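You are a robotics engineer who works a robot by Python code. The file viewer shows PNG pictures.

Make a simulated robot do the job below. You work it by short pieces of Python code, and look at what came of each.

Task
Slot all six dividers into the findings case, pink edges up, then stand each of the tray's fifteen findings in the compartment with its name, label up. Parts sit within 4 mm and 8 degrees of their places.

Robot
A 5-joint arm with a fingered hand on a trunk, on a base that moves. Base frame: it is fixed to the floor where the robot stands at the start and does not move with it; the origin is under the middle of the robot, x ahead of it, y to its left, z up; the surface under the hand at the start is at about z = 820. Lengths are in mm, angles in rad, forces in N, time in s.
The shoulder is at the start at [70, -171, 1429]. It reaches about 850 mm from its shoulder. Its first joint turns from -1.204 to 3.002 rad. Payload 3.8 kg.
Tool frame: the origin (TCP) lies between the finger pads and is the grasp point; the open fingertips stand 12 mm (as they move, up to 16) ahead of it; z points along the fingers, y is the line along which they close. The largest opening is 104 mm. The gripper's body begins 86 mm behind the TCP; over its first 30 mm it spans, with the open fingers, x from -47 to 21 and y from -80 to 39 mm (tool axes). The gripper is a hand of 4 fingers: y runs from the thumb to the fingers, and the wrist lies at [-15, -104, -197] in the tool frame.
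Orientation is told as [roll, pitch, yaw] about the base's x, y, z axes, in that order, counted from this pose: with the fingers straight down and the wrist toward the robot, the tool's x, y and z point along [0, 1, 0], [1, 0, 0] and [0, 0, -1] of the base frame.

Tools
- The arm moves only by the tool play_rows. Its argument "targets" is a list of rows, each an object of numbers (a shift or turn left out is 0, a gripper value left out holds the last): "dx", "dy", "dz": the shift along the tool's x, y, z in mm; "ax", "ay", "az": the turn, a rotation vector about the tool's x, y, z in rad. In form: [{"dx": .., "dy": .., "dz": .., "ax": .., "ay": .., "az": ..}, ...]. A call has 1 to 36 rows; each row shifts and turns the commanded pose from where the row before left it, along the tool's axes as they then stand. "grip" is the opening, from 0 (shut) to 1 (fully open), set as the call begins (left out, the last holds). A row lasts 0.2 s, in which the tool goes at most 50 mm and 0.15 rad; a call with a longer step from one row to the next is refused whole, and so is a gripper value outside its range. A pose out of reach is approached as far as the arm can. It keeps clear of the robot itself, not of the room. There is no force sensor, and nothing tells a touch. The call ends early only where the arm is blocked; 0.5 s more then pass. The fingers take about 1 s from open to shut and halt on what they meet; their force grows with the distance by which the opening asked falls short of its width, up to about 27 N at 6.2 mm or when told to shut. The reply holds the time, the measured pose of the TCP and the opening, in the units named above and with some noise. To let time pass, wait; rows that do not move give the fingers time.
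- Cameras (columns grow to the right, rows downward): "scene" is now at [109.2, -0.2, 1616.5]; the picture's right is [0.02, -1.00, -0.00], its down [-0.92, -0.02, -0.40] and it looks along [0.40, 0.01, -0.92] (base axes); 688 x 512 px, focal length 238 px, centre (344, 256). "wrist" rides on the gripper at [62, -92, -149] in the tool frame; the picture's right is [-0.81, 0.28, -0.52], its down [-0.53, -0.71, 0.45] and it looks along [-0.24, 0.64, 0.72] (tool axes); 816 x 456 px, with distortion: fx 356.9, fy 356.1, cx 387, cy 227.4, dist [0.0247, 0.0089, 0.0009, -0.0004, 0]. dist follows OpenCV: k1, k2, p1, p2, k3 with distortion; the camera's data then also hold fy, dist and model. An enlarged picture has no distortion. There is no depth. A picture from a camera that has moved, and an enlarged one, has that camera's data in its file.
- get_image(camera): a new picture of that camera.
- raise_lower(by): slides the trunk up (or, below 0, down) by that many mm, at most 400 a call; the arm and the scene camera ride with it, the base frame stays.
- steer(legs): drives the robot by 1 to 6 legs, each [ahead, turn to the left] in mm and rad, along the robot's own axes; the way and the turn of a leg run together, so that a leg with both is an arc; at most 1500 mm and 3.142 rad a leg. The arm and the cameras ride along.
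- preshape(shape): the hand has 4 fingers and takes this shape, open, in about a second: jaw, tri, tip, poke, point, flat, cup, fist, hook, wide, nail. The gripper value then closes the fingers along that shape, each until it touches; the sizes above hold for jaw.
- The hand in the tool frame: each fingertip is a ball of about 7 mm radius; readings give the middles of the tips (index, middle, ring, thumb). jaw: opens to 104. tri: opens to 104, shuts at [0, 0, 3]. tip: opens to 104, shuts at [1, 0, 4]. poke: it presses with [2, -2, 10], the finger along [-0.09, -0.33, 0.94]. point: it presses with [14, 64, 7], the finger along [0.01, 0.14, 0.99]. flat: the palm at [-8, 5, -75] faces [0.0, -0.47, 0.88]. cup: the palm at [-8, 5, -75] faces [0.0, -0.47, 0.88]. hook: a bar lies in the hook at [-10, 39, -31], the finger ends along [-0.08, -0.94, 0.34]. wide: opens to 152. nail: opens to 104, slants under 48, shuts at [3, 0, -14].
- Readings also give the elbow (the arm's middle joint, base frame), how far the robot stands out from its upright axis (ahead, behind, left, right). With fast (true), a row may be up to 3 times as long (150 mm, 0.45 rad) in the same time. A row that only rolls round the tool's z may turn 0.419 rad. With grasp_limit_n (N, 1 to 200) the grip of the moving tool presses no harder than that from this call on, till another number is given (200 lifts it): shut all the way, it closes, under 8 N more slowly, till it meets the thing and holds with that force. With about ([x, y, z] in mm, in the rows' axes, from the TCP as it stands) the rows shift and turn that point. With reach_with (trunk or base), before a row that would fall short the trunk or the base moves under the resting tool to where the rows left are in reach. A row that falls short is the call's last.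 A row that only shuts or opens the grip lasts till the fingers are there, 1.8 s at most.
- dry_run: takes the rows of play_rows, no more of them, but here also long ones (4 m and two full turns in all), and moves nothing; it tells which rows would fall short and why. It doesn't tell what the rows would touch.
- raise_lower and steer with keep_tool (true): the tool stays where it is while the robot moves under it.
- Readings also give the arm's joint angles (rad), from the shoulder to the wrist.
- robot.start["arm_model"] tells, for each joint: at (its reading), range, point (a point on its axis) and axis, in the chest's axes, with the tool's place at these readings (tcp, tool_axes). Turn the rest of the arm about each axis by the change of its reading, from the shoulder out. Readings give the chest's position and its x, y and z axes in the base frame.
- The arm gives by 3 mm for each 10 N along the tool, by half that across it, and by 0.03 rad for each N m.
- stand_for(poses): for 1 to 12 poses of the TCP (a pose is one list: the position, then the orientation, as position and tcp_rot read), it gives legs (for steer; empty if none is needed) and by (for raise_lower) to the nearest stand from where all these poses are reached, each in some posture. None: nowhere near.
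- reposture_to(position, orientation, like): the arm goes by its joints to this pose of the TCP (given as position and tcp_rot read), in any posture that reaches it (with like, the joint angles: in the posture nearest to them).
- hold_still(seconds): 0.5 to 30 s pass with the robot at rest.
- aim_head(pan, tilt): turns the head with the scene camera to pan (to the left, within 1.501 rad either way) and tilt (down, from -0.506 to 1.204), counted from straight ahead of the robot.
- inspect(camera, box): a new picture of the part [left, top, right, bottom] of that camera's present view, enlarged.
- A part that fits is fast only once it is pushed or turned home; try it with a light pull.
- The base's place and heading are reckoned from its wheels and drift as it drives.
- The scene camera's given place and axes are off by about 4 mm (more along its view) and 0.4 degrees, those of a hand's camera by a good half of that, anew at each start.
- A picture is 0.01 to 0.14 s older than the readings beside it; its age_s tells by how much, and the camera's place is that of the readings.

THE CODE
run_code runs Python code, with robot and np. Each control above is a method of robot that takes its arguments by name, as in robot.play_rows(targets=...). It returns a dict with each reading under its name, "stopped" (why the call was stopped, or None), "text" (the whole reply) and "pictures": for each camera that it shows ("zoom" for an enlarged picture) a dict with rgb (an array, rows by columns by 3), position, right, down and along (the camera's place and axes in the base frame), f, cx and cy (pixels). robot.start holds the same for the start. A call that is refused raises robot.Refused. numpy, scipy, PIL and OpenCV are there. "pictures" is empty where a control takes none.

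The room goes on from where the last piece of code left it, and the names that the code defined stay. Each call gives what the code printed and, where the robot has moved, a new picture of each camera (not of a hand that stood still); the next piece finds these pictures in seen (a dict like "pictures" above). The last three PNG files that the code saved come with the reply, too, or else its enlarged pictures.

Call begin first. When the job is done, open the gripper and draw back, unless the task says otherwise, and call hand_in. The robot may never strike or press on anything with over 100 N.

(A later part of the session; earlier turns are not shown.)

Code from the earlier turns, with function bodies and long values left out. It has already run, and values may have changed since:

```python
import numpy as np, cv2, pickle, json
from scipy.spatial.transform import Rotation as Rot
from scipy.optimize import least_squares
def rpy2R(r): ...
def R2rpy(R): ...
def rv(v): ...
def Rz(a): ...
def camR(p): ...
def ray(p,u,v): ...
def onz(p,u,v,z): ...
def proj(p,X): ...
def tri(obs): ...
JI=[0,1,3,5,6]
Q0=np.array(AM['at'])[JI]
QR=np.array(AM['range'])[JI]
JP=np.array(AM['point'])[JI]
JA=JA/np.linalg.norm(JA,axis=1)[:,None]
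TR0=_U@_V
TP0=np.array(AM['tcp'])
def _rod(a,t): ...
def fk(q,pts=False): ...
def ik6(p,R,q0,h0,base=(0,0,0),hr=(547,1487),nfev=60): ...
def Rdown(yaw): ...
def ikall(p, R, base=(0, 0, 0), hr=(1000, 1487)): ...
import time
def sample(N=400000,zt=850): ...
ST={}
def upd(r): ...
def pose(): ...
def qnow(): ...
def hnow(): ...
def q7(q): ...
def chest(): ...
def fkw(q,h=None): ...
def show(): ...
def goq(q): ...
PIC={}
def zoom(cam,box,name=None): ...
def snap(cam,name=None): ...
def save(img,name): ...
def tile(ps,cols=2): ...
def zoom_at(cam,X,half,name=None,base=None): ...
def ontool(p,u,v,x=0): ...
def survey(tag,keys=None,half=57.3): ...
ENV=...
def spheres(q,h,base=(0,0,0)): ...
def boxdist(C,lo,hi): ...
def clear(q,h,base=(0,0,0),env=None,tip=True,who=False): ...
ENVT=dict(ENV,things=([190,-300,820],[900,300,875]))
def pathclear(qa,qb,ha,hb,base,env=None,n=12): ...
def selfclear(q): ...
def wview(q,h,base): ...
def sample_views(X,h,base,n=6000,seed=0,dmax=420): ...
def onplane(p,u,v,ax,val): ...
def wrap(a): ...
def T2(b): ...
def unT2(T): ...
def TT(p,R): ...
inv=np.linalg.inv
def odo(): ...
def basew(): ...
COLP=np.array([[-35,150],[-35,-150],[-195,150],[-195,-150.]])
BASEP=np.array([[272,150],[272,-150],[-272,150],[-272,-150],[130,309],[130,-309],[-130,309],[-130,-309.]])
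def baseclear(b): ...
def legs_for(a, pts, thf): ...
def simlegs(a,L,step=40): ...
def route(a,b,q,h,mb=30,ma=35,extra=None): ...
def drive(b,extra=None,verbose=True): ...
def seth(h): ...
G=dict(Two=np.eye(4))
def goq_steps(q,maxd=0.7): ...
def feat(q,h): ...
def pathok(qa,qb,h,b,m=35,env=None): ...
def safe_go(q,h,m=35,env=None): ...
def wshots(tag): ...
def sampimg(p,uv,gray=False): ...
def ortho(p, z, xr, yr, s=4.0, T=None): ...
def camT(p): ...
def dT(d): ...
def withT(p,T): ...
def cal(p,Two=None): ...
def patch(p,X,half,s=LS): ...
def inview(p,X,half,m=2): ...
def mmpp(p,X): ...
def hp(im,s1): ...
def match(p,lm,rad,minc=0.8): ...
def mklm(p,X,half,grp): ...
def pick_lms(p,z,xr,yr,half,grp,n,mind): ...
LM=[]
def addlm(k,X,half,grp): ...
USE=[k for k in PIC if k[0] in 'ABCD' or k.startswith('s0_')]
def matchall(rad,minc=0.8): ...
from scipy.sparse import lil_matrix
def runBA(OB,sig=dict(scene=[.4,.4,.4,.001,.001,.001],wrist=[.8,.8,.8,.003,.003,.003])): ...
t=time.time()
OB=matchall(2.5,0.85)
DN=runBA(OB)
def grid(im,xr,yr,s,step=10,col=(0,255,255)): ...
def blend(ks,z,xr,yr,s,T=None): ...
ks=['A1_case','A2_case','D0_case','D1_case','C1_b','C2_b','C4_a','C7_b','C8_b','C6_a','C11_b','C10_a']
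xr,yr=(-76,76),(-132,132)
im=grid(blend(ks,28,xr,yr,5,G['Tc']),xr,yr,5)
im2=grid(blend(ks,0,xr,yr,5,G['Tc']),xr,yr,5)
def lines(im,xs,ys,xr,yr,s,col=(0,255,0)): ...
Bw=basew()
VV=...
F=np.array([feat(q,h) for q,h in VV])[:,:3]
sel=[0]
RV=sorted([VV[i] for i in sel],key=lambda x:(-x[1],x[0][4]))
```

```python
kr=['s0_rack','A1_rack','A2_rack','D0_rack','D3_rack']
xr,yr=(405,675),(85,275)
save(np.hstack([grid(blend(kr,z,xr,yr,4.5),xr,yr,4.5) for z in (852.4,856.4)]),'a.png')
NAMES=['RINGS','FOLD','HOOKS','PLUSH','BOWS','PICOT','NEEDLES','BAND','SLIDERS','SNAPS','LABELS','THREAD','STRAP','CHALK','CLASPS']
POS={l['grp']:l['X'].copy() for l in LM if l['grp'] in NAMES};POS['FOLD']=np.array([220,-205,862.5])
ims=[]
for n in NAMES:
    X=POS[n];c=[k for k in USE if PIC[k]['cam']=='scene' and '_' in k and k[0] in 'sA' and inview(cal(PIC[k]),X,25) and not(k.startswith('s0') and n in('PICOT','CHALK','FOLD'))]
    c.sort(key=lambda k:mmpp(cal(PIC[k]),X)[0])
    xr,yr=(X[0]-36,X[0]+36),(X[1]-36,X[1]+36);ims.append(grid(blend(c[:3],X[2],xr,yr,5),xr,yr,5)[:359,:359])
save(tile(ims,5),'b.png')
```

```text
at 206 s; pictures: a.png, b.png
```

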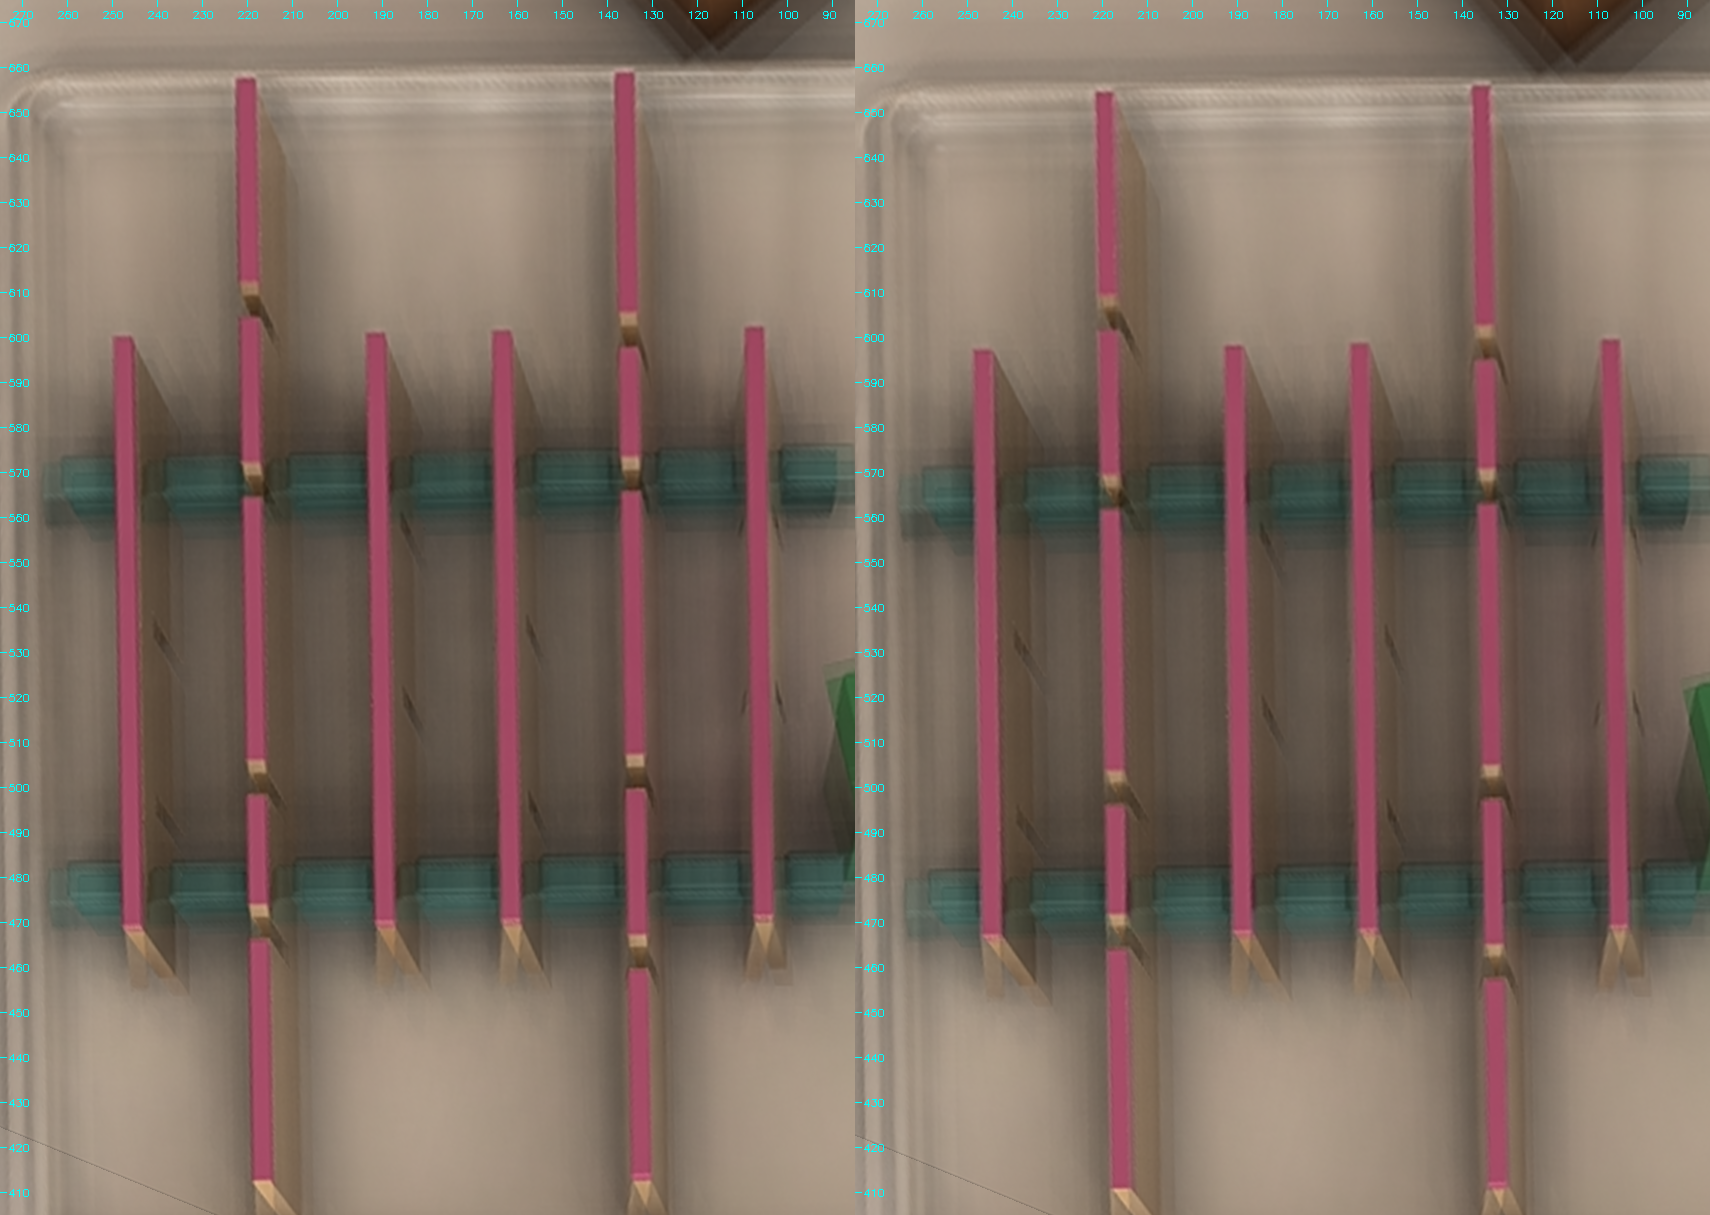

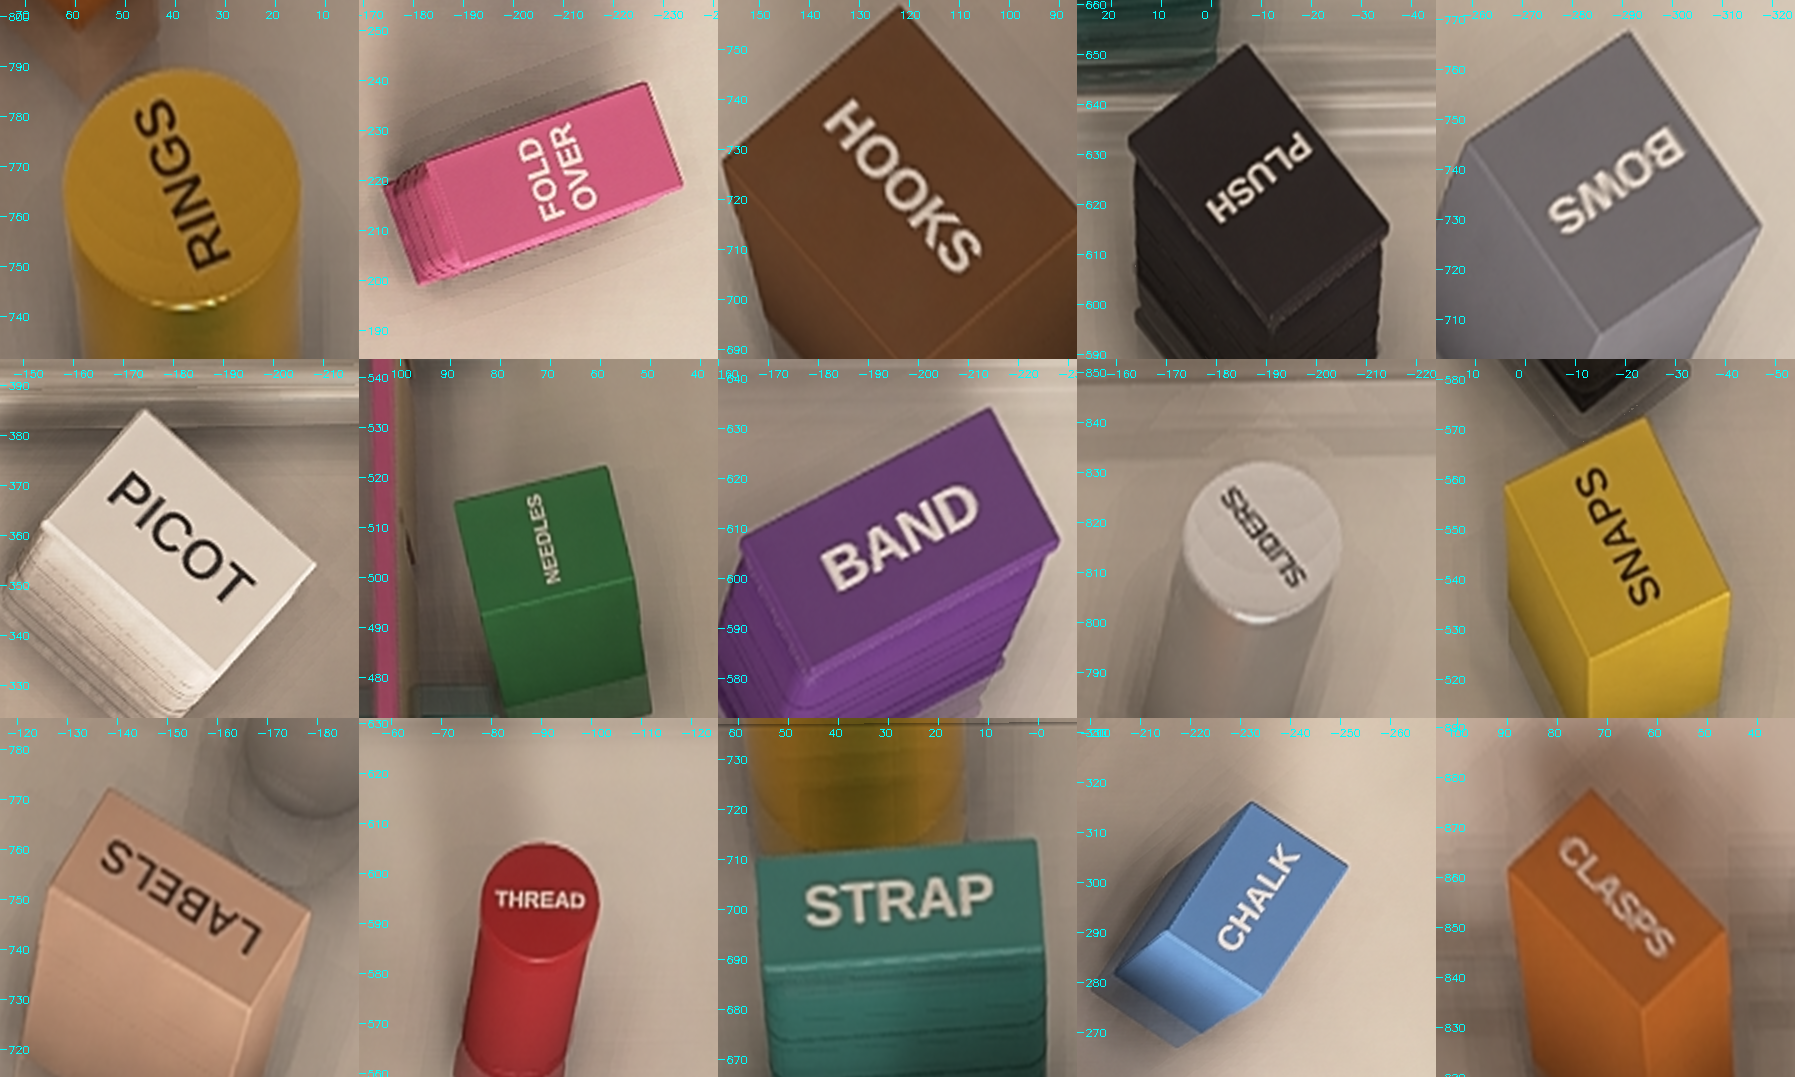

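```python
lib = r'''
def active(): return [l for l in LM if not l.get('off')]
def loc_wrist(ps,rad=4,sig=(1.,0.003),lms=None):
    # refine the tool pose of one wrist view; sets p['dn']; returns tool pose in the world
    for p in ps: p.pop('dn',None);p['Two']=G['Two'].copy()
    cs=[cal(p) for p in ps];ob=[]
    for k,c in enumerate(cs):
        for l in (lms or active()):
            m=match(c,l,rad,0.85)
            if m: ob.append((k,l['X'],m[0],np.sqrt(.25**2+(0.12*c['f']/np.linalg.norm(l['X']-c['position']))**2)))
    T0=camT(cs[0])
    def f(d):
        T=T0@dT(d);r=[((proj(withT(cs[k],T),X)[0]-uv)/s) for k,X,uv,s in ob]
        return np.concatenate(r+[d[:3]/sig[0],d[3:]/sig[1]])
    s=least_squares(f,np.zeros(6),x_scale=[1,1,1,.003,.003,.003],loss='soft_l1',f_scale=2)
    for p in ps:p['dn']=s.x
    return toolT(ps[0]),len(ob),float(np.sqrt(np.mean(s.fun[:-6]**2))) if ob else 0
def toolT(p): return camT(cal(p))@inv(G['Ttc']@dT(G['mount']['wrist']))
def rows_to(Ta,Tb,step=20,ang=0.08,n=None):
    D=inv(Ta)@Tb;w=Rot.from_matrix(D[:3,:3]).as_rotvec()
    n=n or max(1,int(np.ceil(max(np.linalg.norm(D[:3,3])/step,np.linalg.norm(w)/ang))));out=[];prev=np.eye(4)
    for i in range(1,n+1):
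        cur=TT(D[:3,3]*i/n,rv(w*i/n));out.append(rowof(inv(prev)@cur));prev=cur
    return out
def rowof(d):
    w=Rot.from_matrix(d[:3,:3]).as_rotvec()
    return dict(dx=float(d[0,3]),dy=float(d[1,3]),dz=float(d[2,3]),ax=float(w[0]),ay=float(w[1]),az=float(w[2]))
def readT(): return G['Two']@TT(*pose())
def fmt(T): return np.r_[T[:3,3],np.degrees(R2rpy(T[:3,:3]))].round(2)
'''
open('/workdir/lib8.py','w').write(lib); exec(lib)
ws=[p for p in PIC.values() if p['cam']=='wrist']
Ts=np.array([inv(TT(np.array(p['st']['position']),rpy2R(p['st']['tcp_rot'])))@camT(p) for p in ws])
print(Ts[:,:3,3].mean(0),Ts[:,:3,3].std(0))
G['Ttc']=TT(np.median(Ts[:,:3,3],0),Rot.from_matrix(Ts[:,:3,:3]).mean().as_matrix())
safe_go(np.array([-0.211,0.424,2.229,-1.709,1.203]),1400)
def meas():
    p=zoom('wrist',[0,228,408,456]);T,n,e=loc_wrist([p]);return T,n,e
upd(robot.hold_still(seconds=0.5))
T,n,e=meas();print(fmt(T),fmt(readT()),n,e,hnow())
Tp=T;Rp=readT()
for row in [dict(dx=1),dict(dx=1),dict(dx=-1),dict(dx=-1),dict(dy=1),dict(dy=1),dict(dy=-2),dict(dz=1),dict(dz=-1),dict(az=0.005),dict(az=-0.005),dict()]:
    r=upd(robot.play_rows(targets=[row]));upd(robot.hold_still(seconds=0.5));T,n,e=meas()
    D=inv(Tp)@T;D2=inv(Rp)@readT()
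    print(row,'vis',D[:3,3],Rot.from_matrix(D[:3,:3]).as_rotvec()*1e3,'read',D2[:3,3],Rot.from_matrix(D2[:3,:3]).as_rotvec()*1e3,n,hnow());Tp=T;Rp=readT()
print(r['text'])
```

```text
[  61.712  -91.923 -149.23 ] [1.148 0.86  0.764]
[230.13 -55.52 965.12   5.61   8.94 -56.97] [230.35 -55.2  965.6    5.67   9.   -57.15] 43 0.13493869233719616 1401.6
{'dx': 1} vis [ 0.617 -0.478  0.072] [ 1.506  0.69  -0.439] read [ 0.621 -0.421  0.129] [ 0.39  -0.625 -3.931] 43 1401.6
{'dx': 1} vis [ 0.454  1.136 -0.135] [-0.485 -0.486  0.342] read [-0.515  1.18   0.27 ] [-1.99  -0.    -0.198] 42 1401.6
{'dx': -1} vis [-0.721 -0.598  0.028] [-0.844 -0.491  0.044] read [ 0.478 -0.563  0.441] [ 0. -0.  0.] 42 1401.6
{'dx': -1} vis [-0.209  0.226  0.043] [-0.418 -0.271  0.279] read [-0.116  0.181  0.062] [ 0. -3. -0.] 42 1401.6
{'dy': 1} vis [-0.405  0.41   0.158] [-1.135  0.855 -0.07 ] read [-1.603 -0.283 -1.025] [-1.991  0.    -0.192] 41 1401.6
{'dy': 1} vis [ 0.515  1.032 -0.019] [-0.863 -0.865  0.351] read [0.921 1.904 0.505] [ 0. -0. -0.] 42 1401.6
{'dy': -2} vis [-0.346 -1.562 -0.716] [ 1.904 -0.598  0.028] read [-0.509 -1.992 -0.452] [ 0. -0. -0.] 42 1401.6
{'dz': 1} vis [-0.624  0.312  1.225] [-0.772  2.208 -0.659] read [-0.072  0.485  0.223] [ 1.991 -0.     0.192] 42 1401.6
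{'dz': -1} vis [ 0.257  0.205 -1.044] [ 0.172 -1.902  0.609] read [-0.627  0.236 -0.402] [-1.991  0.    -0.192] 42 1401.6
{'az': 0.005} vis [-0.014  0.02   0.004] [-0.034 -0.071  0.012] read [-0.053  0.083 -0.018] [ 0. -0. -0.] 42 1401.6
{'az': -0.005} vis [-0.011 -0.039  0.033] [ 0.11  -0.023  0.031] read [ 0.053 -0.083  0.018] [ 0. -0. -0.] 43 1401.6
{} vis [ 0.015  0.007 -0.009] [-0.022  0.048 -0.017] read [0. 0. 0.] [ 0. -0. -0.] 42 1401.6
t: 220.9
position: [221.0, -51.5, 965.6]
tcp_rot: [0.096, 0.153, -0.995]
opening: 10.4
shape: tri
fingertips: [[9.3, 11.7, 3.4], [-9.6, 11.5, 5.2], [-25.1, -6.4, -55.2], [0.9, -12.5, 3.1]]
joint angles: [-0.211, 0.426, 0.0, 2.224, 0.0, -1.707, 1.204]
elbow: [-112.7, -74.5, 1093.7]
joints allow a turn about the tool's z of: [0.0, 0.0]
trunk travel left (down, up): [-853.0, 87.0]
robot x, y, heading: [-149.7, 236.8, 0.018]
stands out: [408.0, 272.0, 309.0, 378.0]
chest position: [-150.5, 236.9, 1401.6]
chest axes: [[0.9999, 0.0132, 0.0], [-0.0132, 0.9999, 0.0002], [0.0, -0.0002, 1.0]]
head pan, tilt: [-0.4, 1.098]
at 221 s; pictures: scene, wrist, 313_zoom.png, 316_zoom.png, 319_zoom.png
```

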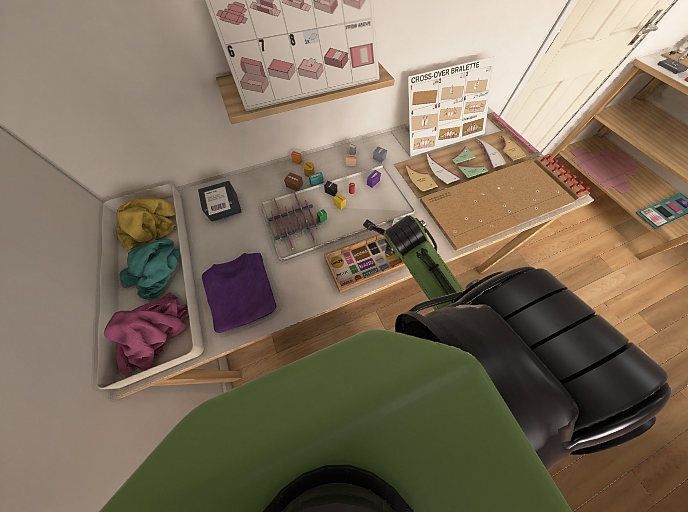

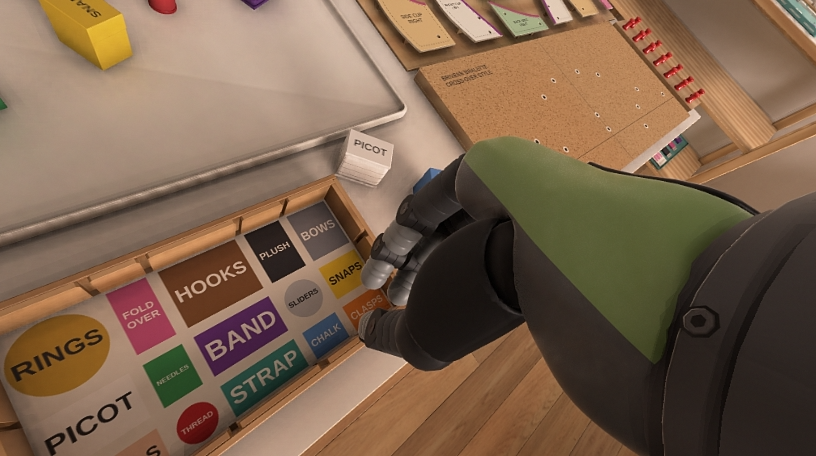

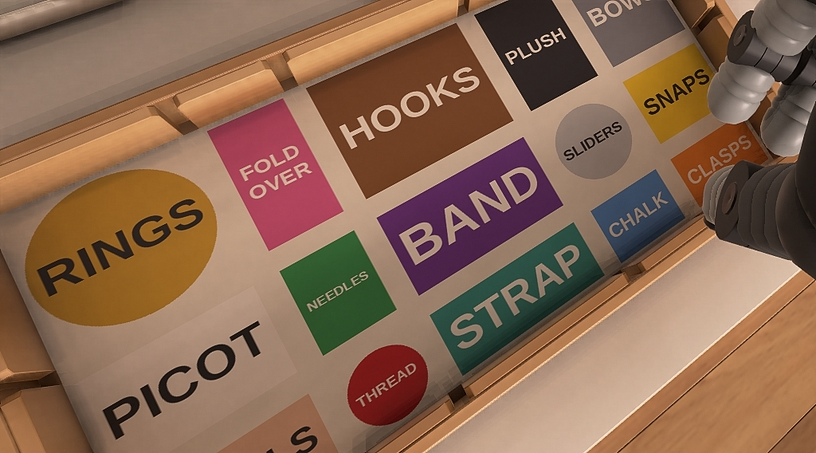

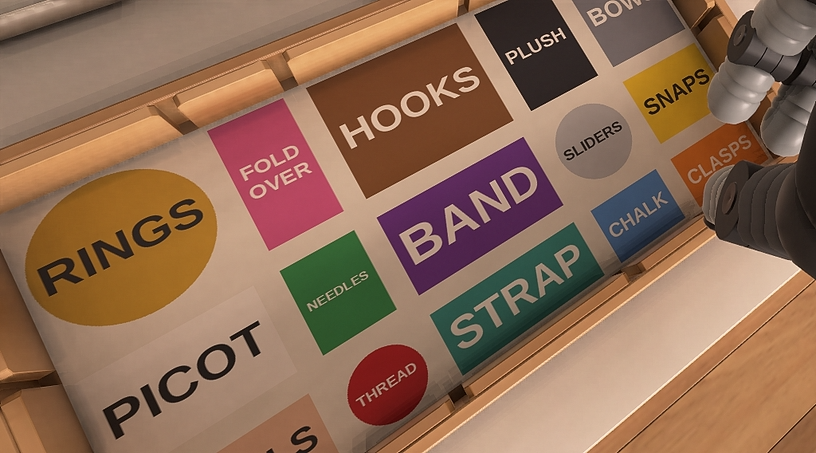

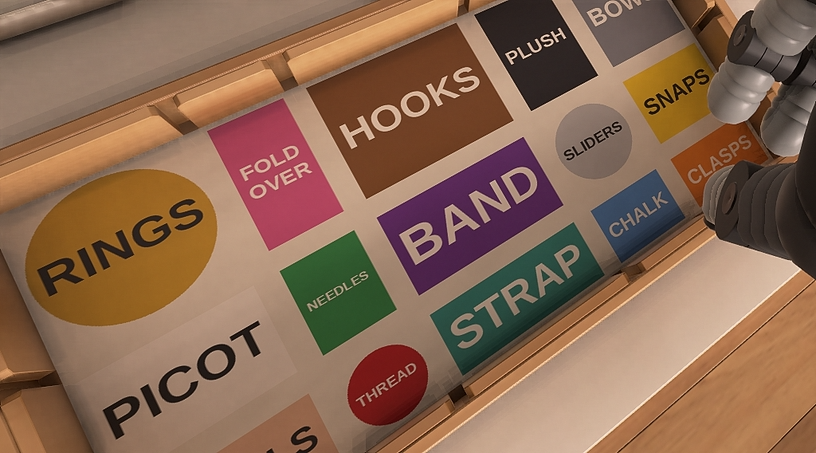

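```python
Tp,_,_=meas()
def rep(tag):
    global Tp
    T,n,e=meas();print(tag,'d world',T[:3,3]-Tp[:3,3],Rot.from_matrix(T[:3,:3]@Tp[:3,:3].T).as_rotvec()*1e3,n,'h',hnow(),qnow(),'read-vis',readT()[:3,3]-T[:3,3]);Tp=T
for by in (-20,-5,-2,-1,3,25,-10,10):
    upd(robot.raise_lower(by=by));rep(f'trunk {by}')
upd(robot.hold_still(seconds=1));rep('hold')
for dz in (-10,-10,20,30,-30):
    Ta=readT();Tb=Ta.copy();Tb[2,3]+=dz
    r=upd(robot.play_rows(targets=rows_to(Ta,Tb,5)));rep(f'rows {dz}')
save(np.zeros((8,8,3),np.uint8),'a.png')
```

```text
trunk -20 d world [  0.12    0.407 -20.08 ] [1.415 0.239 0.407] 41 h 1381.7 [-0.209  0.422  2.22  -1.703  1.203] read-vis [ 0.737  1.084 -0.044]
trunk -5 d world [ 0.159 -0.454 -5.092] [-1.325  0.276 -0.524] 40 h 1375.2 [-0.208  0.424  2.225 -1.71   1.203] read-vis [1.181 0.338 0.847]
trunk -2 d world [ 0.222  0.194 -1.236] [ 0.211 -0.48   0.409] 40 h 1375.2 [-0.209  0.424  2.218 -1.703  1.203] read-vis [ 0.359 -0.157  0.783]
trunk -1 d world [-0.869  0.031 -1.516] [ 0.065 -0.389 -0.241] 39 h 1371.7 [-0.209  0.424  2.225 -1.709  1.204] read-vis [ 0.627  0.011 -0.   ]
trunk 3 d world [0.055 0.209 2.251] [-2.067 -0.597 -0.53 ] 41 h 1371.7 [-0.208  0.428  2.232 -1.719  1.204] read-vis [ 0.074 -1.099  0.749]
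trunk 25 d world [ 0.272 -0.081 24.714] [0.788 0.491 0.176] 42 h 1399.2 [-0.209  0.426  2.227 -1.712  1.204] read-vis [0.099 0.283 1.435]
trunk -10 d world [-0.008  0.113 -9.146] [ 1.838 -1.973  0.726] 42 h 1391.4 [-0.209  0.424  2.224 -1.707  1.204] read-vis [0.207 0.37  0.581]
trunk 10 d world [-0.4   -0.164 10.101] [-2.655  1.196 -0.871] 41 h 1398.6 [-0.209  0.428  2.229 -1.714  1.204] read-vis [-0.292  0.133  0.38 ]
hold d world [ 0.625  0.541 -0.126] [ 1.04  -0.211  0.379] 43 h 1398.5 [-0.206  0.426  2.229 -1.716  1.203] read-vis [-0.117 -0.107  0.005]
rows -10 d world [ -0.605  -1.635 -10.804] [4.958 2.183 1.405] 42 h 1398.5 [-0.22   0.422  2.201 -1.674  1.206] read-vis [-0.211  1.027  0.309]
rows -10 d world [-0.197 -1.32  -8.633] [3.265 0.348 1.373] 41 h 1398.5 [-0.23   0.421  2.176 -1.641  1.21 ] read-vis [ 1.591 -1.05   0.342]
rows 20 d world [ 0.522  2.32  19.827] [-9.132 -5.578 -3.166] 42 h 1398.5 [-0.209  0.428  2.232 -1.712  1.206] read-vis [ 0.466 -0.571  0.315]
rows 30 d world [ 0.82   2.006 20.608] [-10.555  -2.595  -3.359] 45 h 1398.5 [-0.18   0.435  2.285 -1.792  1.199] read-vis [0.341 0.024 1.308]
rows -30 d world [ -0.962  -2.804 -24.695] [11.053  2.354  4.126] 42 h 1398.5 [-0.216  0.428  2.22  -1.695  1.208] read-vis [ 0.709 -0.373 -0.297]
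at 235 s; pictures: scene, wrist, a.png
```

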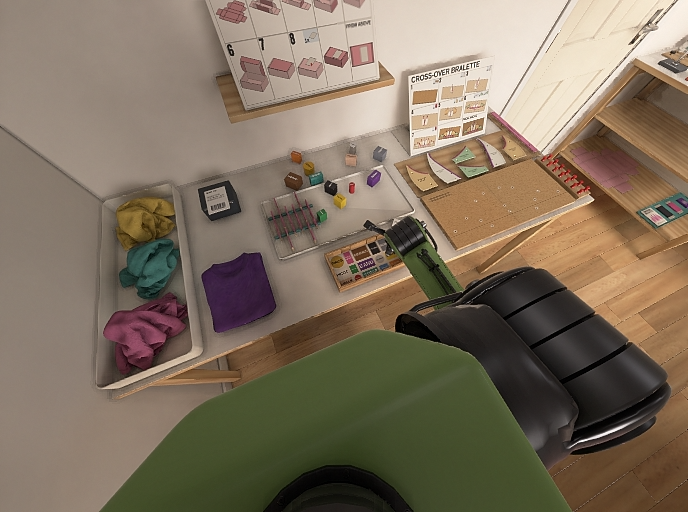

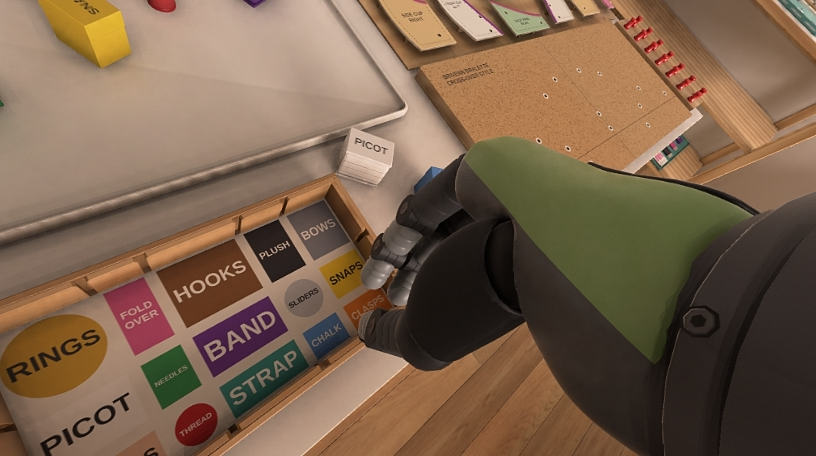

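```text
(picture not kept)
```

```python
sts={};
for p in PIC.values(): sts[tuple(p['st']['position'])]=p['st']
DATA=list(sts.values())
def stres(s,dq=np.zeros(5)):
    M=np.array(s['chest axes']).T;c=np.array(s['chest position']);p,R=fk(np.array(s['joint angles'])[JI]+dq)
    return np.r_[c+M@p-s['position'],400*Rot.from_matrix(M@R@rpy2R(s['tcp_rot']).T).as_rotvec()]
E=np.array([stres(s) for s in DATA]);print(len(DATA),E.mean(0),E.std(0))
s=least_squares(lambda d:np.concatenate([stres(x,d[:5])+[0,0,d[5],0,0,0] for x in DATA]),np.zeros(6));print(s.x,s.fun.reshape(-1,6).std(0))
lib = r'''
_CACHE={}
def manifold(g,N=500000):
    key=tuple(np.round(g,3))
    if key in _CACHE: return _CACHE[key]
    g=np.array(g,float);rng=np.random.default_rng(0)
    q1=rng.uniform(-1.05,1.7,N);q2=rng.uniform(-0.33,1.7,N);q4=rng.uniform(0.3,2.42,N)
    def R_(i,q): return Rot.from_rotvec(np.outer(q-Q0[i],JA[i]))
    R1=R_(0,q1);R2=R_(1,q2);R4=R_(2,q4);R124=R1*R2*R4
    n=R124.apply(JA[3]);a0=R124.apply(JA[4]);na=(n*a0).sum(1);ap=a0-n*na[:,None];b0=np.cross(n,a0)
    ra=TR0.T@JA[4];tz=ra@g-n[:,2]*na
    A=np.hypot(ap[:,2],b0[:,2]);ph=np.arctan2(b0[:,2],ap[:,2]);Q=[]
    for sg in (1,-1):
        q6=wrap(Q0[3]+ph+sg*np.arccos(np.clip(tz/A,-1,1)));m=(A>np.abs(tz))&(np.abs(q6)<1.92)
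        Rr=R124[m]*R_(3,q6[m])*Rot.from_matrix(TR0);g0=Rr.inv().apply([0,0,1.])
        gp=g-ra*(ra@g);g0p=g0-np.outer(g0@ra,ra)
        t=np.arctan2(np.cross(gp,g0p)@ra,g0p@gp);q7_=wrap(Q0[4]+t)
        Q.append(np.c_[q1[m],q2[m],q4[m],q6[m],q7_][np.abs(q7_)<2.9])
    Q=np.vstack(Q);M=len(Q);R=Rot.identity(M);t=np.zeros((M,3));P=[];A=[]
    for i in range(5):
        P.append(R.apply(JP[i])+t);A.append(R.apply(JA[i]));Ri=R_(i,Q[:,i]);t=t+R.apply(JP[i]-Ri.apply(JP[i]));R=R*Ri
    p=R.apply(TP0)+t;Rm=(R*Rot.from_matrix(TR0)).as_matrix();m=(p[:,2]<-150)&(p[:,2]>-640)
    out=dict(Q=Q[m],p=p[m],R=Rm[m],P=np.stack(P,1)[m],A=np.stack(A,1)[m])
    if len(_CACHE)>8: _CACHE.pop(next(iter(_CACHE)))
    _CACHE[key]=out;return out
def vbaseclear(b):
    c,s=np.cos(b[:,2:3]),np.sin(b[:,2:3])
    cx=c*COLP[:,0]-s*COLP[:,1]+b[:,:1];cy=s*COLP[:,0]+c*COLP[:,1]+b[:,1:2];px=c*BASEP[:,0]-s*BASEP[:,1]+b[:,:1];py=s*BASEP[:,0]+c*BASEP[:,1]+b[:,1:2]
    return np.min([(168-0.0215*cy-cx).min(1),(795-py).min(1),(px+1150).min(1),np.hypot(b[:,0]-200,b[:,1]-770)-380,np.hypot(b[:,0]-230,b[:,1]+930)-390],axis=0)
ENVA=dict(ENV,things=([190,-300,820],[900,300,870]))
def stands(T,lift=70,hmin=1120,mb=35,ma=18,top=3,near=None,wn=0.001):
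    R=T[:3,:3];pw=T[:3,3];M=manifold(R.T@[0,0,1.])
    D=R[None]@M['R'].transpose(0,2,1);th=np.arctan2(D[:,1,0],D[:,0,0]);c,s=np.cos(th),np.sin(th);p=M['p']
    b=np.c_[pw[0]-c*p[:,0]+s*p[:,1],pw[1]-s*p[:,0]-c*p[:,1],th];h=pw[2]-p[:,2]
    bc=vbaseclear(b);m=np.where((bc>mb)&(h>hmin)&(h<1484-lift))[0]
    if not len(m): return []
    b,h,bc,c,s=b[m],h[m],bc[m],c[m],s[m];Q,P,A,p=M['Q'][m],M['P'][m],M['A'][m],p[m]
    C=np.stack([P[:,1]*(1-t)+P[:,2]*t for t in np.linspace(0,1,5)]+[P[:,2]*(1-t)+P[:,3]*t for t in np.linspace(.2,1,5)],1);r=np.r_[68-8*np.linspace(0,1,5),[55]*5]
    sc=(boxdist(C[:,4:].reshape(-1,3),[-280,-115,-170],[165,115,300]).reshape(len(m),-1)-r[4:]).min(1)
    sc=np.minimum(sc,(boxdist(C[:,2:].reshape(-1,3),[-200,-150,-1400],[-35,150,300]).reshape(len(m),-1)-r[2:]).min(1))
    W=np.stack([c[:,None]*C[...,0]-s[:,None]*C[...,1]+b[:,:1],s[:,None]*C[...,0]+c[:,None]*C[...,1]+b[:,1:2],C[...,2]+h[:,None]],-1).reshape(-1,3)
    ac=np.min([(boxdist(W,lo,hi).reshape(len(m),-1)-r).min(1) for lo,hi in ENVA.values()],axis=0)
    J=np.zeros((len(m),6,6));J[:,:3,:5]=np.cross(A,p[:,None]-P).transpose(0,2,1);J[:,3:,:5]=A.transpose(0,2,1);J[:,2,5]=1
    E=np.zeros((len(m),6,3));E[:,0,0]=10;E[:,1,1]=10;E[:,0,2]=-0.015*p[:,1];E[:,1,2]=0.015*p[:,0];E[:,5,2]=0.015
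    X=np.linalg.solve(J,E);X=np.sqrt((X**2).sum(2))
    jm=np.minimum(Q-QR[:,0],QR[:,1]-Q);hm=np.minimum(1486-lift-h,h-hmin+40)
    room=np.minimum((jm/np.maximum(X[:,:5],0.01)).min(1),hm/np.maximum(X[:,5],3))
    score=np.minimum(room,4)/4+np.minimum(ac,70)/70+np.minimum(bc,90)/90*0.6+np.minimum(sc,40)/80-X[:,5]/150-X[:,:5].max(1)*2
    if near is not None: score-=wn*(np.hypot(b[:,0]-near[0],b[:,1]-near[1])+300*np.abs(wrap(b[:,2]-near[2])))
    score[(ac<ma)|(sc<5)]=-99;out=[]
    for i in np.argsort(-score):
        if score[i]<-50 or len(out)>=top: break
        if any(np.hypot(*(b[i,:2]-o['b'][:2]))+300*abs(wrap(b[i,2]-o['b'][2]))<150 for o in out): continue
        out.append(dict(b=b[i],q=Q[i],h=h[i],score=score[i],ac=ac[i],bc=bc[i],sc=sc[i],room=room[i],dh=X[i,5],dq=X[i,:5].max()))
    return out
def pst(S):
    for o in S: print('  b',o['b'][:2].round(),round(np.degrees(o['b'][2])),'q',o['q'].round(2),'h %.0f score %.2f arm %.0f base %.0f self %.0f room %.1f dh %.0f dq %.2f'%(o['h'],o['score'],o['ac'],o['bc'],o['sc'],o['room'],o['dh'],o['dq']))
def Tdown(p,yaw,th=0,ph=0): return TT(np.array(p,float),Rdown(yaw)@rv([0,th,0])@rv([ph,0,0]))
'''
open('/workdir/lib9.py','w').write(lib); exec(lib)
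t=time.time()
for n,p in (('rack L2',[535,134,853]),('rack S1',[533,246,853]),('case',[277,-8,853])):
    for yw in (0,90,180,-90):
        if n!='case' and yw in(0,180): continue
        print(n,yw);pst(stands(Tdown(p,np.radians(yw))))
print(time.time()-t)
```

```text
25 [-0.045 -0.347  0.125 -0.001 -0.223 -0.146] [0.732 0.669 0.523 0.379 0.581 0.609]
[-0.    -0.    -0.     0.001 -0.     0.054] [0.74  0.639 0.506 0.375 0.563 0.655]
rack L2 90
  b [-24. 205.] 52 q [-1.05  1.53  1.49  0.46  0.98] h 1326 score 2.98 arm 104 base 92 self 153 room 10.3 dh 7 dq 0.04
  b [-45. 122.] 66 q [-1.02  1.37  1.39  0.44  1.02] h 1352 score 2.97 arm 104 base 90 self 140 room 9.1 dh 7 dq 0.04
  b [-63.  36.] 80 q [-0.97  1.22  1.23  0.46  1.08] h 1376 score 2.97 arm 105 base 90 self 127 room 5.4 dh 7 dq 0.04
rack L2 -90
  b [-222.  220.] 58 q [ 0.68  0.81  0.35 -1.46  1.91] h 1318 score 2.78 arm 125 base 264 self 173 room 4.0 dh 24 dq 0.08
  b [-221.  341.] 50 q [ 0.67  0.85  0.36 -1.39  1.78] h 1306 score 2.78 arm 125 base 150 self 173 room 4.2 dh 25 dq 0.08
  b [-197.   82.] 66 q [ 0.7   0.76  0.33 -1.54  2.08] h 1332 score 2.71 arm 125 base 242 self 175 room 3.7 dh 23 dq 0.08
rack S1 90
  b [-26. 317.] 52 q [-1.05  1.53  1.49  0.46  0.98] h 1326 score 2.98 arm 106 base 92 self 153 room 10.3 dh 7 dq 0.04
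  b [-58. 208.] 72 q [-1.    1.3   1.3   0.46  1.03] h 1363 score 2.97 arm 106 base 92 self 133 room 7.4 dh 7 dq 0.04
  b [-73.  98.] 82 q [-0.95  1.27  1.24  0.42  1.16] h 1363 score 2.96 arm 106 base 96 self 132 room 6.5 dh 8 dq 0.04
rack S1 -90
  b [-224.  332.] 58 q [ 0.68  0.81  0.35 -1.46  1.91] h 1318 score 2.78 arm 132 base 152 self 173 room 4.0 dh 24 dq 0.08
  b [-199.  194.] 66 q [ 0.7   0.76  0.33 -1.54  2.08] h 1332 score 2.71 arm 132 base 242 self 175 room 3.7 dh 23 dq 0.08
  b [-167.   80.] 73 q [ 0.74  0.72  0.38 -1.68  2.2 ] h 1318 score 2.66 arm 132 base 202 self 177 room 3.7 dh 26 dq 0.09
case 0
  b [-369.  343.] 33 q [-1.04  1.67  1.34 -0.1   2.15] h 1286 score 2.96 arm 126 base 121 self 163 room 8.8 dh 8 dq 0.04
  b [-428.  287.] 50 q [-1.05  1.43  1.09 -0.01  2.18] h 1317 score 2.95 arm 126 base 203 self 145 room 5.2 dh 10 dq 0.04
  b [-270.  353.] 22 q [-0.98  1.66  1.66 -0.31  1.98] h 1294 score 2.94 arm 126 base 107 self 163 room 15.2 dh 8 dq 0.05
case 90
  b [-234.  -19.] 68 q [-1.05  1.22  1.55  0.27  0.89] h 1386 score 2.98 arm 125 base 279 self 125 room 5.0 dh 6 dq 0.04
  b [-273.   58.] 52 q [-1.05  1.54  1.53  0.42  0.98] h 1326 score 2.98 arm 125 base 346 self 154 room 10.3 dh 7 dq 0.04
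  b [-283. -103.] 78 q [-0.98  1.2   1.37  0.33  1.03] h 1387 score 2.97 arm 125 base 315 self 124 room 4.2 dh 7 dq 0.04
case 180
  b [-193.  -25.] 2 q [ 0.85 -0.3   0.32 -1.82 -2.82] h 1370 score 2.36 arm 125 base 395 self 111 room 2.3 dh 20 dq 0.10
  b [-178.  386.] -2 q [ 0.86  0.31  0.3  -1.8   2.8 ] h 1370 score 2.26 arm 125 base 95 self 173 room 2.1 dh 20 dq 0.12
  b [-127. -108.] 12 q [ 0.54 -0.32  0.75 -1.91 -2.68] h 1407 score 1.75 arm 125 base 304 self 73 room 0.4 dh 25 dq 0.14
case -90
  b [ 39. 323.] 20 q [-0.89  0.7   2.24 -1.73  2.4 ] h 1351 score 2.82 arm 125 base 95 self 66 room 3.9 dh 16 dq 0.07
  b [-435.  340.] 39 q [ 0.63  0.83  0.33 -1.22  1.65] h 1331 score 2.81 arm 125 base 133 self 170 room 4.0 dh 21 dq 0.07
  b [-480.   78.] 58 q [ 0.68  0.81  0.35 -1.46  1.91] h 1318 score 2.78 arm 125 base 340 self 173 room 4.0 dh 24 dq 0.08
22.092113256454468
at 235 s; pictures: none, as the robot has not moved
```

```python
lib = r'''
def look(X):
    b=basew();d=Rz(-b[2])@(np.array(X,float)-[b[0],b[1],hnow()+210])-[50,0,0]
    pan=np.clip(np.arctan2(d[1],d[0]),-1.49,1.49);tilt=np.clip(np.arctan2(-d[2],np.hypot(d[0],d[1]))-0.1,0,1.05)
    if np.abs(np.array(ST['head pan, tilt'])-[pan,tilt]).max()>0.12:
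        upd(robot.aim_head(pan=float(pan),tilt=float(tilt)))
def zoomw(cam,X,half,base,name=None):
    c=cal(base,G['Two'])
    if (np.array(X)-c['position'])@c['along']<50: return None
    u,v=proj(c,X)[0];H,W=base['rgb'].shape[:2];hy=half*H/W
    if not(-half/2<u<W+half/2 and -hy/2<v<H+hy/2): return None
    u=np.clip(u,half,W-half);v=np.clip(v,hy,H-hy);p=zoom(cam,[u-half,v-hy,u+half,v+hy],name);p['Two']=G['Two'].copy();return p
CL=dict(case=[277,-8,835],cork=[330,-480,841],pat=[545,-480,836],ship=[695,425,896],mid=[650,-40,865],rack=[535,180,845])
def loc_base(keys=('case','cork','pat','ship','mid'),rad=28,aim=(430,-40,840),verbose=True):
    if aim is not None: look(aim)
    b=snap('scene');ps=[p for p in (zoomw('scene',CL[k],57.3,b) for k in keys) if p is not None]
    piv=np.array([400,-50,0.]);L=active()
    def D(x): return TT(piv,np.eye(3))@T2(x)@TT(-piv,np.eye(3))
    for it,r in enumerate((rad,3)):
        ob=[]
        for p in ps:
            c=cal(p,G['Two']);cand=[l for l in L if inview(c,l['X'],l['half'])]
            if it==0 and len(cand)>16: cand=[l for l in cand if l['grp']!='floor']+[l for l in cand if l['grp']=='floor'][::4]
            for l in cand:
                m=match(c,l,r,0.85)
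                if m: ob.append((c,l['X'],m[0],m[2],l['grp']))
        if len(ob)<3: raise RuntimeError('too few landmarks %d'%len(ob))
        if it==0:
            A=np.array([o[1][:2] for o in ob]);Dd=np.array([o[3] for o in ob]);best=None;rng=np.random.default_rng(0)
            for k in range(200):
                i,j=rng.choice(len(ob),2,replace=False);u=A[j]-A[i];w=u+Dd[j]-Dd[i]
                th=wrap(np.arctan2(u[1],u[0])-np.arctan2(w[1],w[0])) if np.linalg.norm(u)>60 else 0
                if abs(th)>0.08: continue
                R2=Rz(th)[:2,:2];t=A[i]-R2@(A[i]+Dd[i]);n=(np.linalg.norm((A+Dd)@R2.T+t-A,axis=1)<1.5).sum()
                if best is None or n>best[0]: best=(n,th,t)
            if best[0]<3: raise RuntimeError('no consensus')
            G['Two']=T2([best[2][0],best[2][1],best[1]])@G['Two']
        else:
            T0=camT(ob[0][0]);wt={g:min(1,np.sqrt(10/sum(o[4]==g for o in ob))) for g in {o[4] for o in ob}}
            def f(x):
                T=D(x[:3])@T0@dT(x[3:])
                return np.concatenate([(proj(withT(c,T),X)[0]-uv)/0.4*wt[g] for c,X,uv,_,g in ob]+[x[:3]/[5,5,.02],x[3:6]/[.3,.3,.5],x[6:]/0.0006])
            s=least_squares(f,np.zeros(9),x_scale=[1,1,.002,1,1,1,.002,.002,.002],loss='soft_l1',f_scale=1.5)
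            G['Two']=D(s.x[:3])@G['Two']
            for p in ps+[b]: p['Two']=G['Two'].copy();p['dn']=s.x[3:].copy()
            G['sdn']=s.x[3:].copy()
            if verbose: print('loc',{g:sum(o[4]==g for o in ob) for g in wt},'rms %.2f'%np.sqrt(np.mean(s.fun[:-9]**2)),'dn',s.x[3:]*[1,1,1,1e3,1e3,1e3],'base',basew())
    return [b]+ps
# ---- edge models: (P0,P1,[normals],tag)
def box_edges(lo,hi,tag=''):
    E=[];I=np.eye(3);b=np.array([lo,hi],float)
    for a in range(3):
        o=[k for k in range(3) if k!=a]
        for i in(0,1):
            for j in(0,1):
                P0=b[0].copy();P0[o[0]]=b[i,o[0]];P0[o[1]]=b[j,o[1]];P1=P0.copy();P1[a]=b[1,a]
                E.append((P0,P1,[I[o[0]]*(2*i-1),I[o[1]]*(2*j-1)],tag))
    return E
def edge_samples(E,T,c,step=4,trim=1.0,sil=False):
    o=(inv(T)@np.r_[c['position'],1])[:3];P=[];Dn=[];Id=[]
    for k,(P0,P1,N,tag) in enumerate(E):
        L=np.linalg.norm(P1-P0);n=max(1,int((L-2*trim)/step)+1);t=(trim+(np.arange(n)+.5)/n*(L-2*trim))/L;X=P0+np.outer(t,P1-P0)
        v=o-X;v/=np.linalg.norm(v,axis=1)[:,None]
        if N is not None:
            d=np.array([v@nn for nn in N]);m=d.max(0)>0.12
            if sil and len(N)>1: m&=d.min(0)<0.0
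        else: m=np.ones(n,bool)
        P.append(X[m]);Dn.append(np.tile((P1-P0)/L,(m.sum(),1)));Id+=[k]*int(m.sum())
    return np.vstack(P),np.vstack(Dn),np.array(Id,int)
def xf(T,P): return np.atleast_2d(P)@T[:3,:3].T+T[:3,3]
def prep(p):
    if 'lab' not in p: p['lab']=cv2.GaussianBlur(cv2.cvtColor(p['rgb'].astype(np.float32)/255,cv2.COLOR_RGB2Lab),(0,0),0.7)
    return p['lab']
def edge_search(p,c,T,P,Dn,rmm,thr=1.2,mask=None):
    Xw=xf(T,P);uv=proj(c,Xw);t=proj(c,Xw+Dn@T[:3,:3].T*0.5)-uv;tl=np.linalg.norm(t,axis=1);t/=np.maximum(tl,1e-9)[:,None];n=np.c_[-t[:,1],t[:,0]]
    dep=(Xw-c['position'])@c['along'];sc=c['f']/np.maximum(dep,1);H,W=p['rgb'].shape[:2]
    rp=np.maximum(rmm*sc,1.5);K=int(min(np.ceil(rp.max())+2,60));s=np.arange(-K,K+.1,0.5)
    ok=(dep>40)&(uv[:,0]>4)&(uv[:,0]<W-4)&(uv[:,1]>4)&(uv[:,1]<H-4)&(tl>0.1*sc*0.5)
    lab=prep(p);prof=0
    for a in (-1.5,0,1.5):
        g=(uv[:,None]+n[:,None]*s[None,:,None]+t[:,None]*a-0.5).astype(np.float32)
        prof=prof+cv2.remap(lab,g[...,0],g[...,1],cv2.INTER_CUBIC,borderMode=cv2.BORDER_REPLICATE)/3
    gr=np.linalg.norm(prof[:,2:]-prof[:,:-2],axis=2);ss=s[1:-1]
    pk=np.zeros_like(gr,bool);pk[:,1:-1]=(gr[:,1:-1]>=gr[:,:-2])&(gr[:,1:-1]>gr[:,2:])
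    scr=np.where(pk&(np.abs(ss)[None]<=rp[:,None]),gr*np.exp(-0.7*(ss[None]/rp[:,None])**2),0);j=np.clip(scr.argmax(1),1,len(ss)-2);i=np.arange(len(P))
    a,b_,cc=gr[i,j-1],gr[i,j],gr[i,j+1];off=ss[j]+0.5*np.clip(0.5*(a-cc)/np.minimum(a-2*b_+cc,-1e-9),-1,1)
    ok&=(scr[i,j]>0)&(b_>thr)
    if mask is not None: ok&=~mask(c,Xw,uv)
    return ok,uv+n*off[:,None],n,sc,b_
def fit_edges(views,E,Tfun,x0,prior,radii=(2,1,0.6),step=3,mask=None,sil=False,thr=1.2,xs=None):
    # views: pictures (with Two,dn); Tfun(x,k)-> object pose in the world for view k
    x=np.array(x0,float);cs=[cal(p) for p in views]
    for p in views: prep(p)
    for rmm in radii:
        ob=[]
        for k,(p,c) in enumerate(zip(views,cs)):
            T=Tfun(x,k);P,Dn,Id=edge_samples(E,T,c,step,sil=sil)
            if not len(P): continue
            ok,uv,n,sc,g=edge_search(p,c,T,P,Dn,rmm,thr,mask)
            if ok.any(): ob.append((k,P[ok],uv[ok],n[ok],np.sqrt(0.4**2+(0.12*sc[ok])**2)/np.sqrt(np.clip(g[ok]/5,0.2,1)),sc[ok],Id[ok]))
        if not ob: return x,dict(n=0,rms=9,sd=np.ones(len(x))*99,ob=[])
        def f(y): return np.concatenate([((proj(cs[k],xf(Tfun(y,k),P))-uv)*n).sum(1)/sg for k,P,uv,n,sg,_,_ in ob])
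        pr=np.array(prior,float)
        for it in range(4):
            r=f(x);J=np.stack([(f(x+np.eye(len(x))[i]*pr[i]*1e-3)-r)/(pr[i]*1e-3) for i in range(len(x))],1)
            w=0.3/(1+(r/max(1.2,rmm*1.2))**2)**2;Hh=J.T@(J*w[:,None])+np.diag(1/pr**2)
            x=x-np.linalg.solve(Hh,J.T@(w*r)+(x-np.array(x0))/pr**2)
    r=f(x);inl=np.abs(r)<2
    return x,dict(n=int(inl.sum()),tot=len(r),rms=float(np.sqrt(np.mean(r[inl]**2))) if inl.any() else 9,sd=np.sqrt(np.diag(inv(Hh))),ob=ob,r=r)
def draw(p,items,scale=1,col=(0,255,0),dots=True):
    c=cal(p);im=np.ascontiguousarray(cv2.resize(p['rgb'],None,fx=scale,fy=scale,interpolation=cv2.INTER_CUBIC))
    for it in items:
        E,T=it[:2];cl=it[2] if len(it)>2 else col
        P,Dn,Id=edge_samples(E,T,c,1.5,0.)
        if not len(P): continue
        X=xf(T,P);X=X[(X-c['position'])@c['along']>30]
        if not len(X): continue
        for u,v in proj(c,X)*scale-0.5:
            if -5<u<5000 and -5<v<5000: cv2.circle(im,(int(u*16),int(v*16)),8,cl,-1,cv2.LINE_AA,4)
    return im
'''
open('/workdir/lib10.py','w').write(lib); exec(lib)
t=time.time();ps=loc_base();print(time.time()-t)
safe_go(np.array([ 0.015,0.093,2.08,-0.989,0.692]),1300);upd(robot.hold_still(seconds=0.5))
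b=snap('wrist','R0');p1=zoomw('wrist',[535,185,840],130,b,'R0_a');p2=zoomw('wrist',[470,140,840],68,b,'R0_b')
print(loc_wrist([b,p1,p2]))
save(tile([p1,p2],1),'a.png')
```

```text
loc {'BOWS': 1, 'RINGS': 1, 'THREAD': 1, 'PLUSH': 1, 'cork': 18, 'SNAPS': 1, 'BAND': 1, 'ship': 3, 'CLASPS': 1, 'LABELS': 1, 'STRAP': 1, 'pat': 7, 'NEEDLES': 1, 'floor': 34, 'HOOKS': 1} rms 0.08 dn [-0.     0.008  0.025 -0.038  0.045 -0.043] base [-142.083  230.494    0.015]
11.812036275863647
(array([[  0.276,   0.821,   0.501, 414.863],
       [  0.823,  -0.471,   0.317,  70.853],
       [  0.496,   0.325,  -0.805, 960.868],
       [  0.   ,   0.   ,   0.   ,   1.   ]]), 1, 0.027851974455099772)
at 240 s; pictures: scene, wrist, a.png
```

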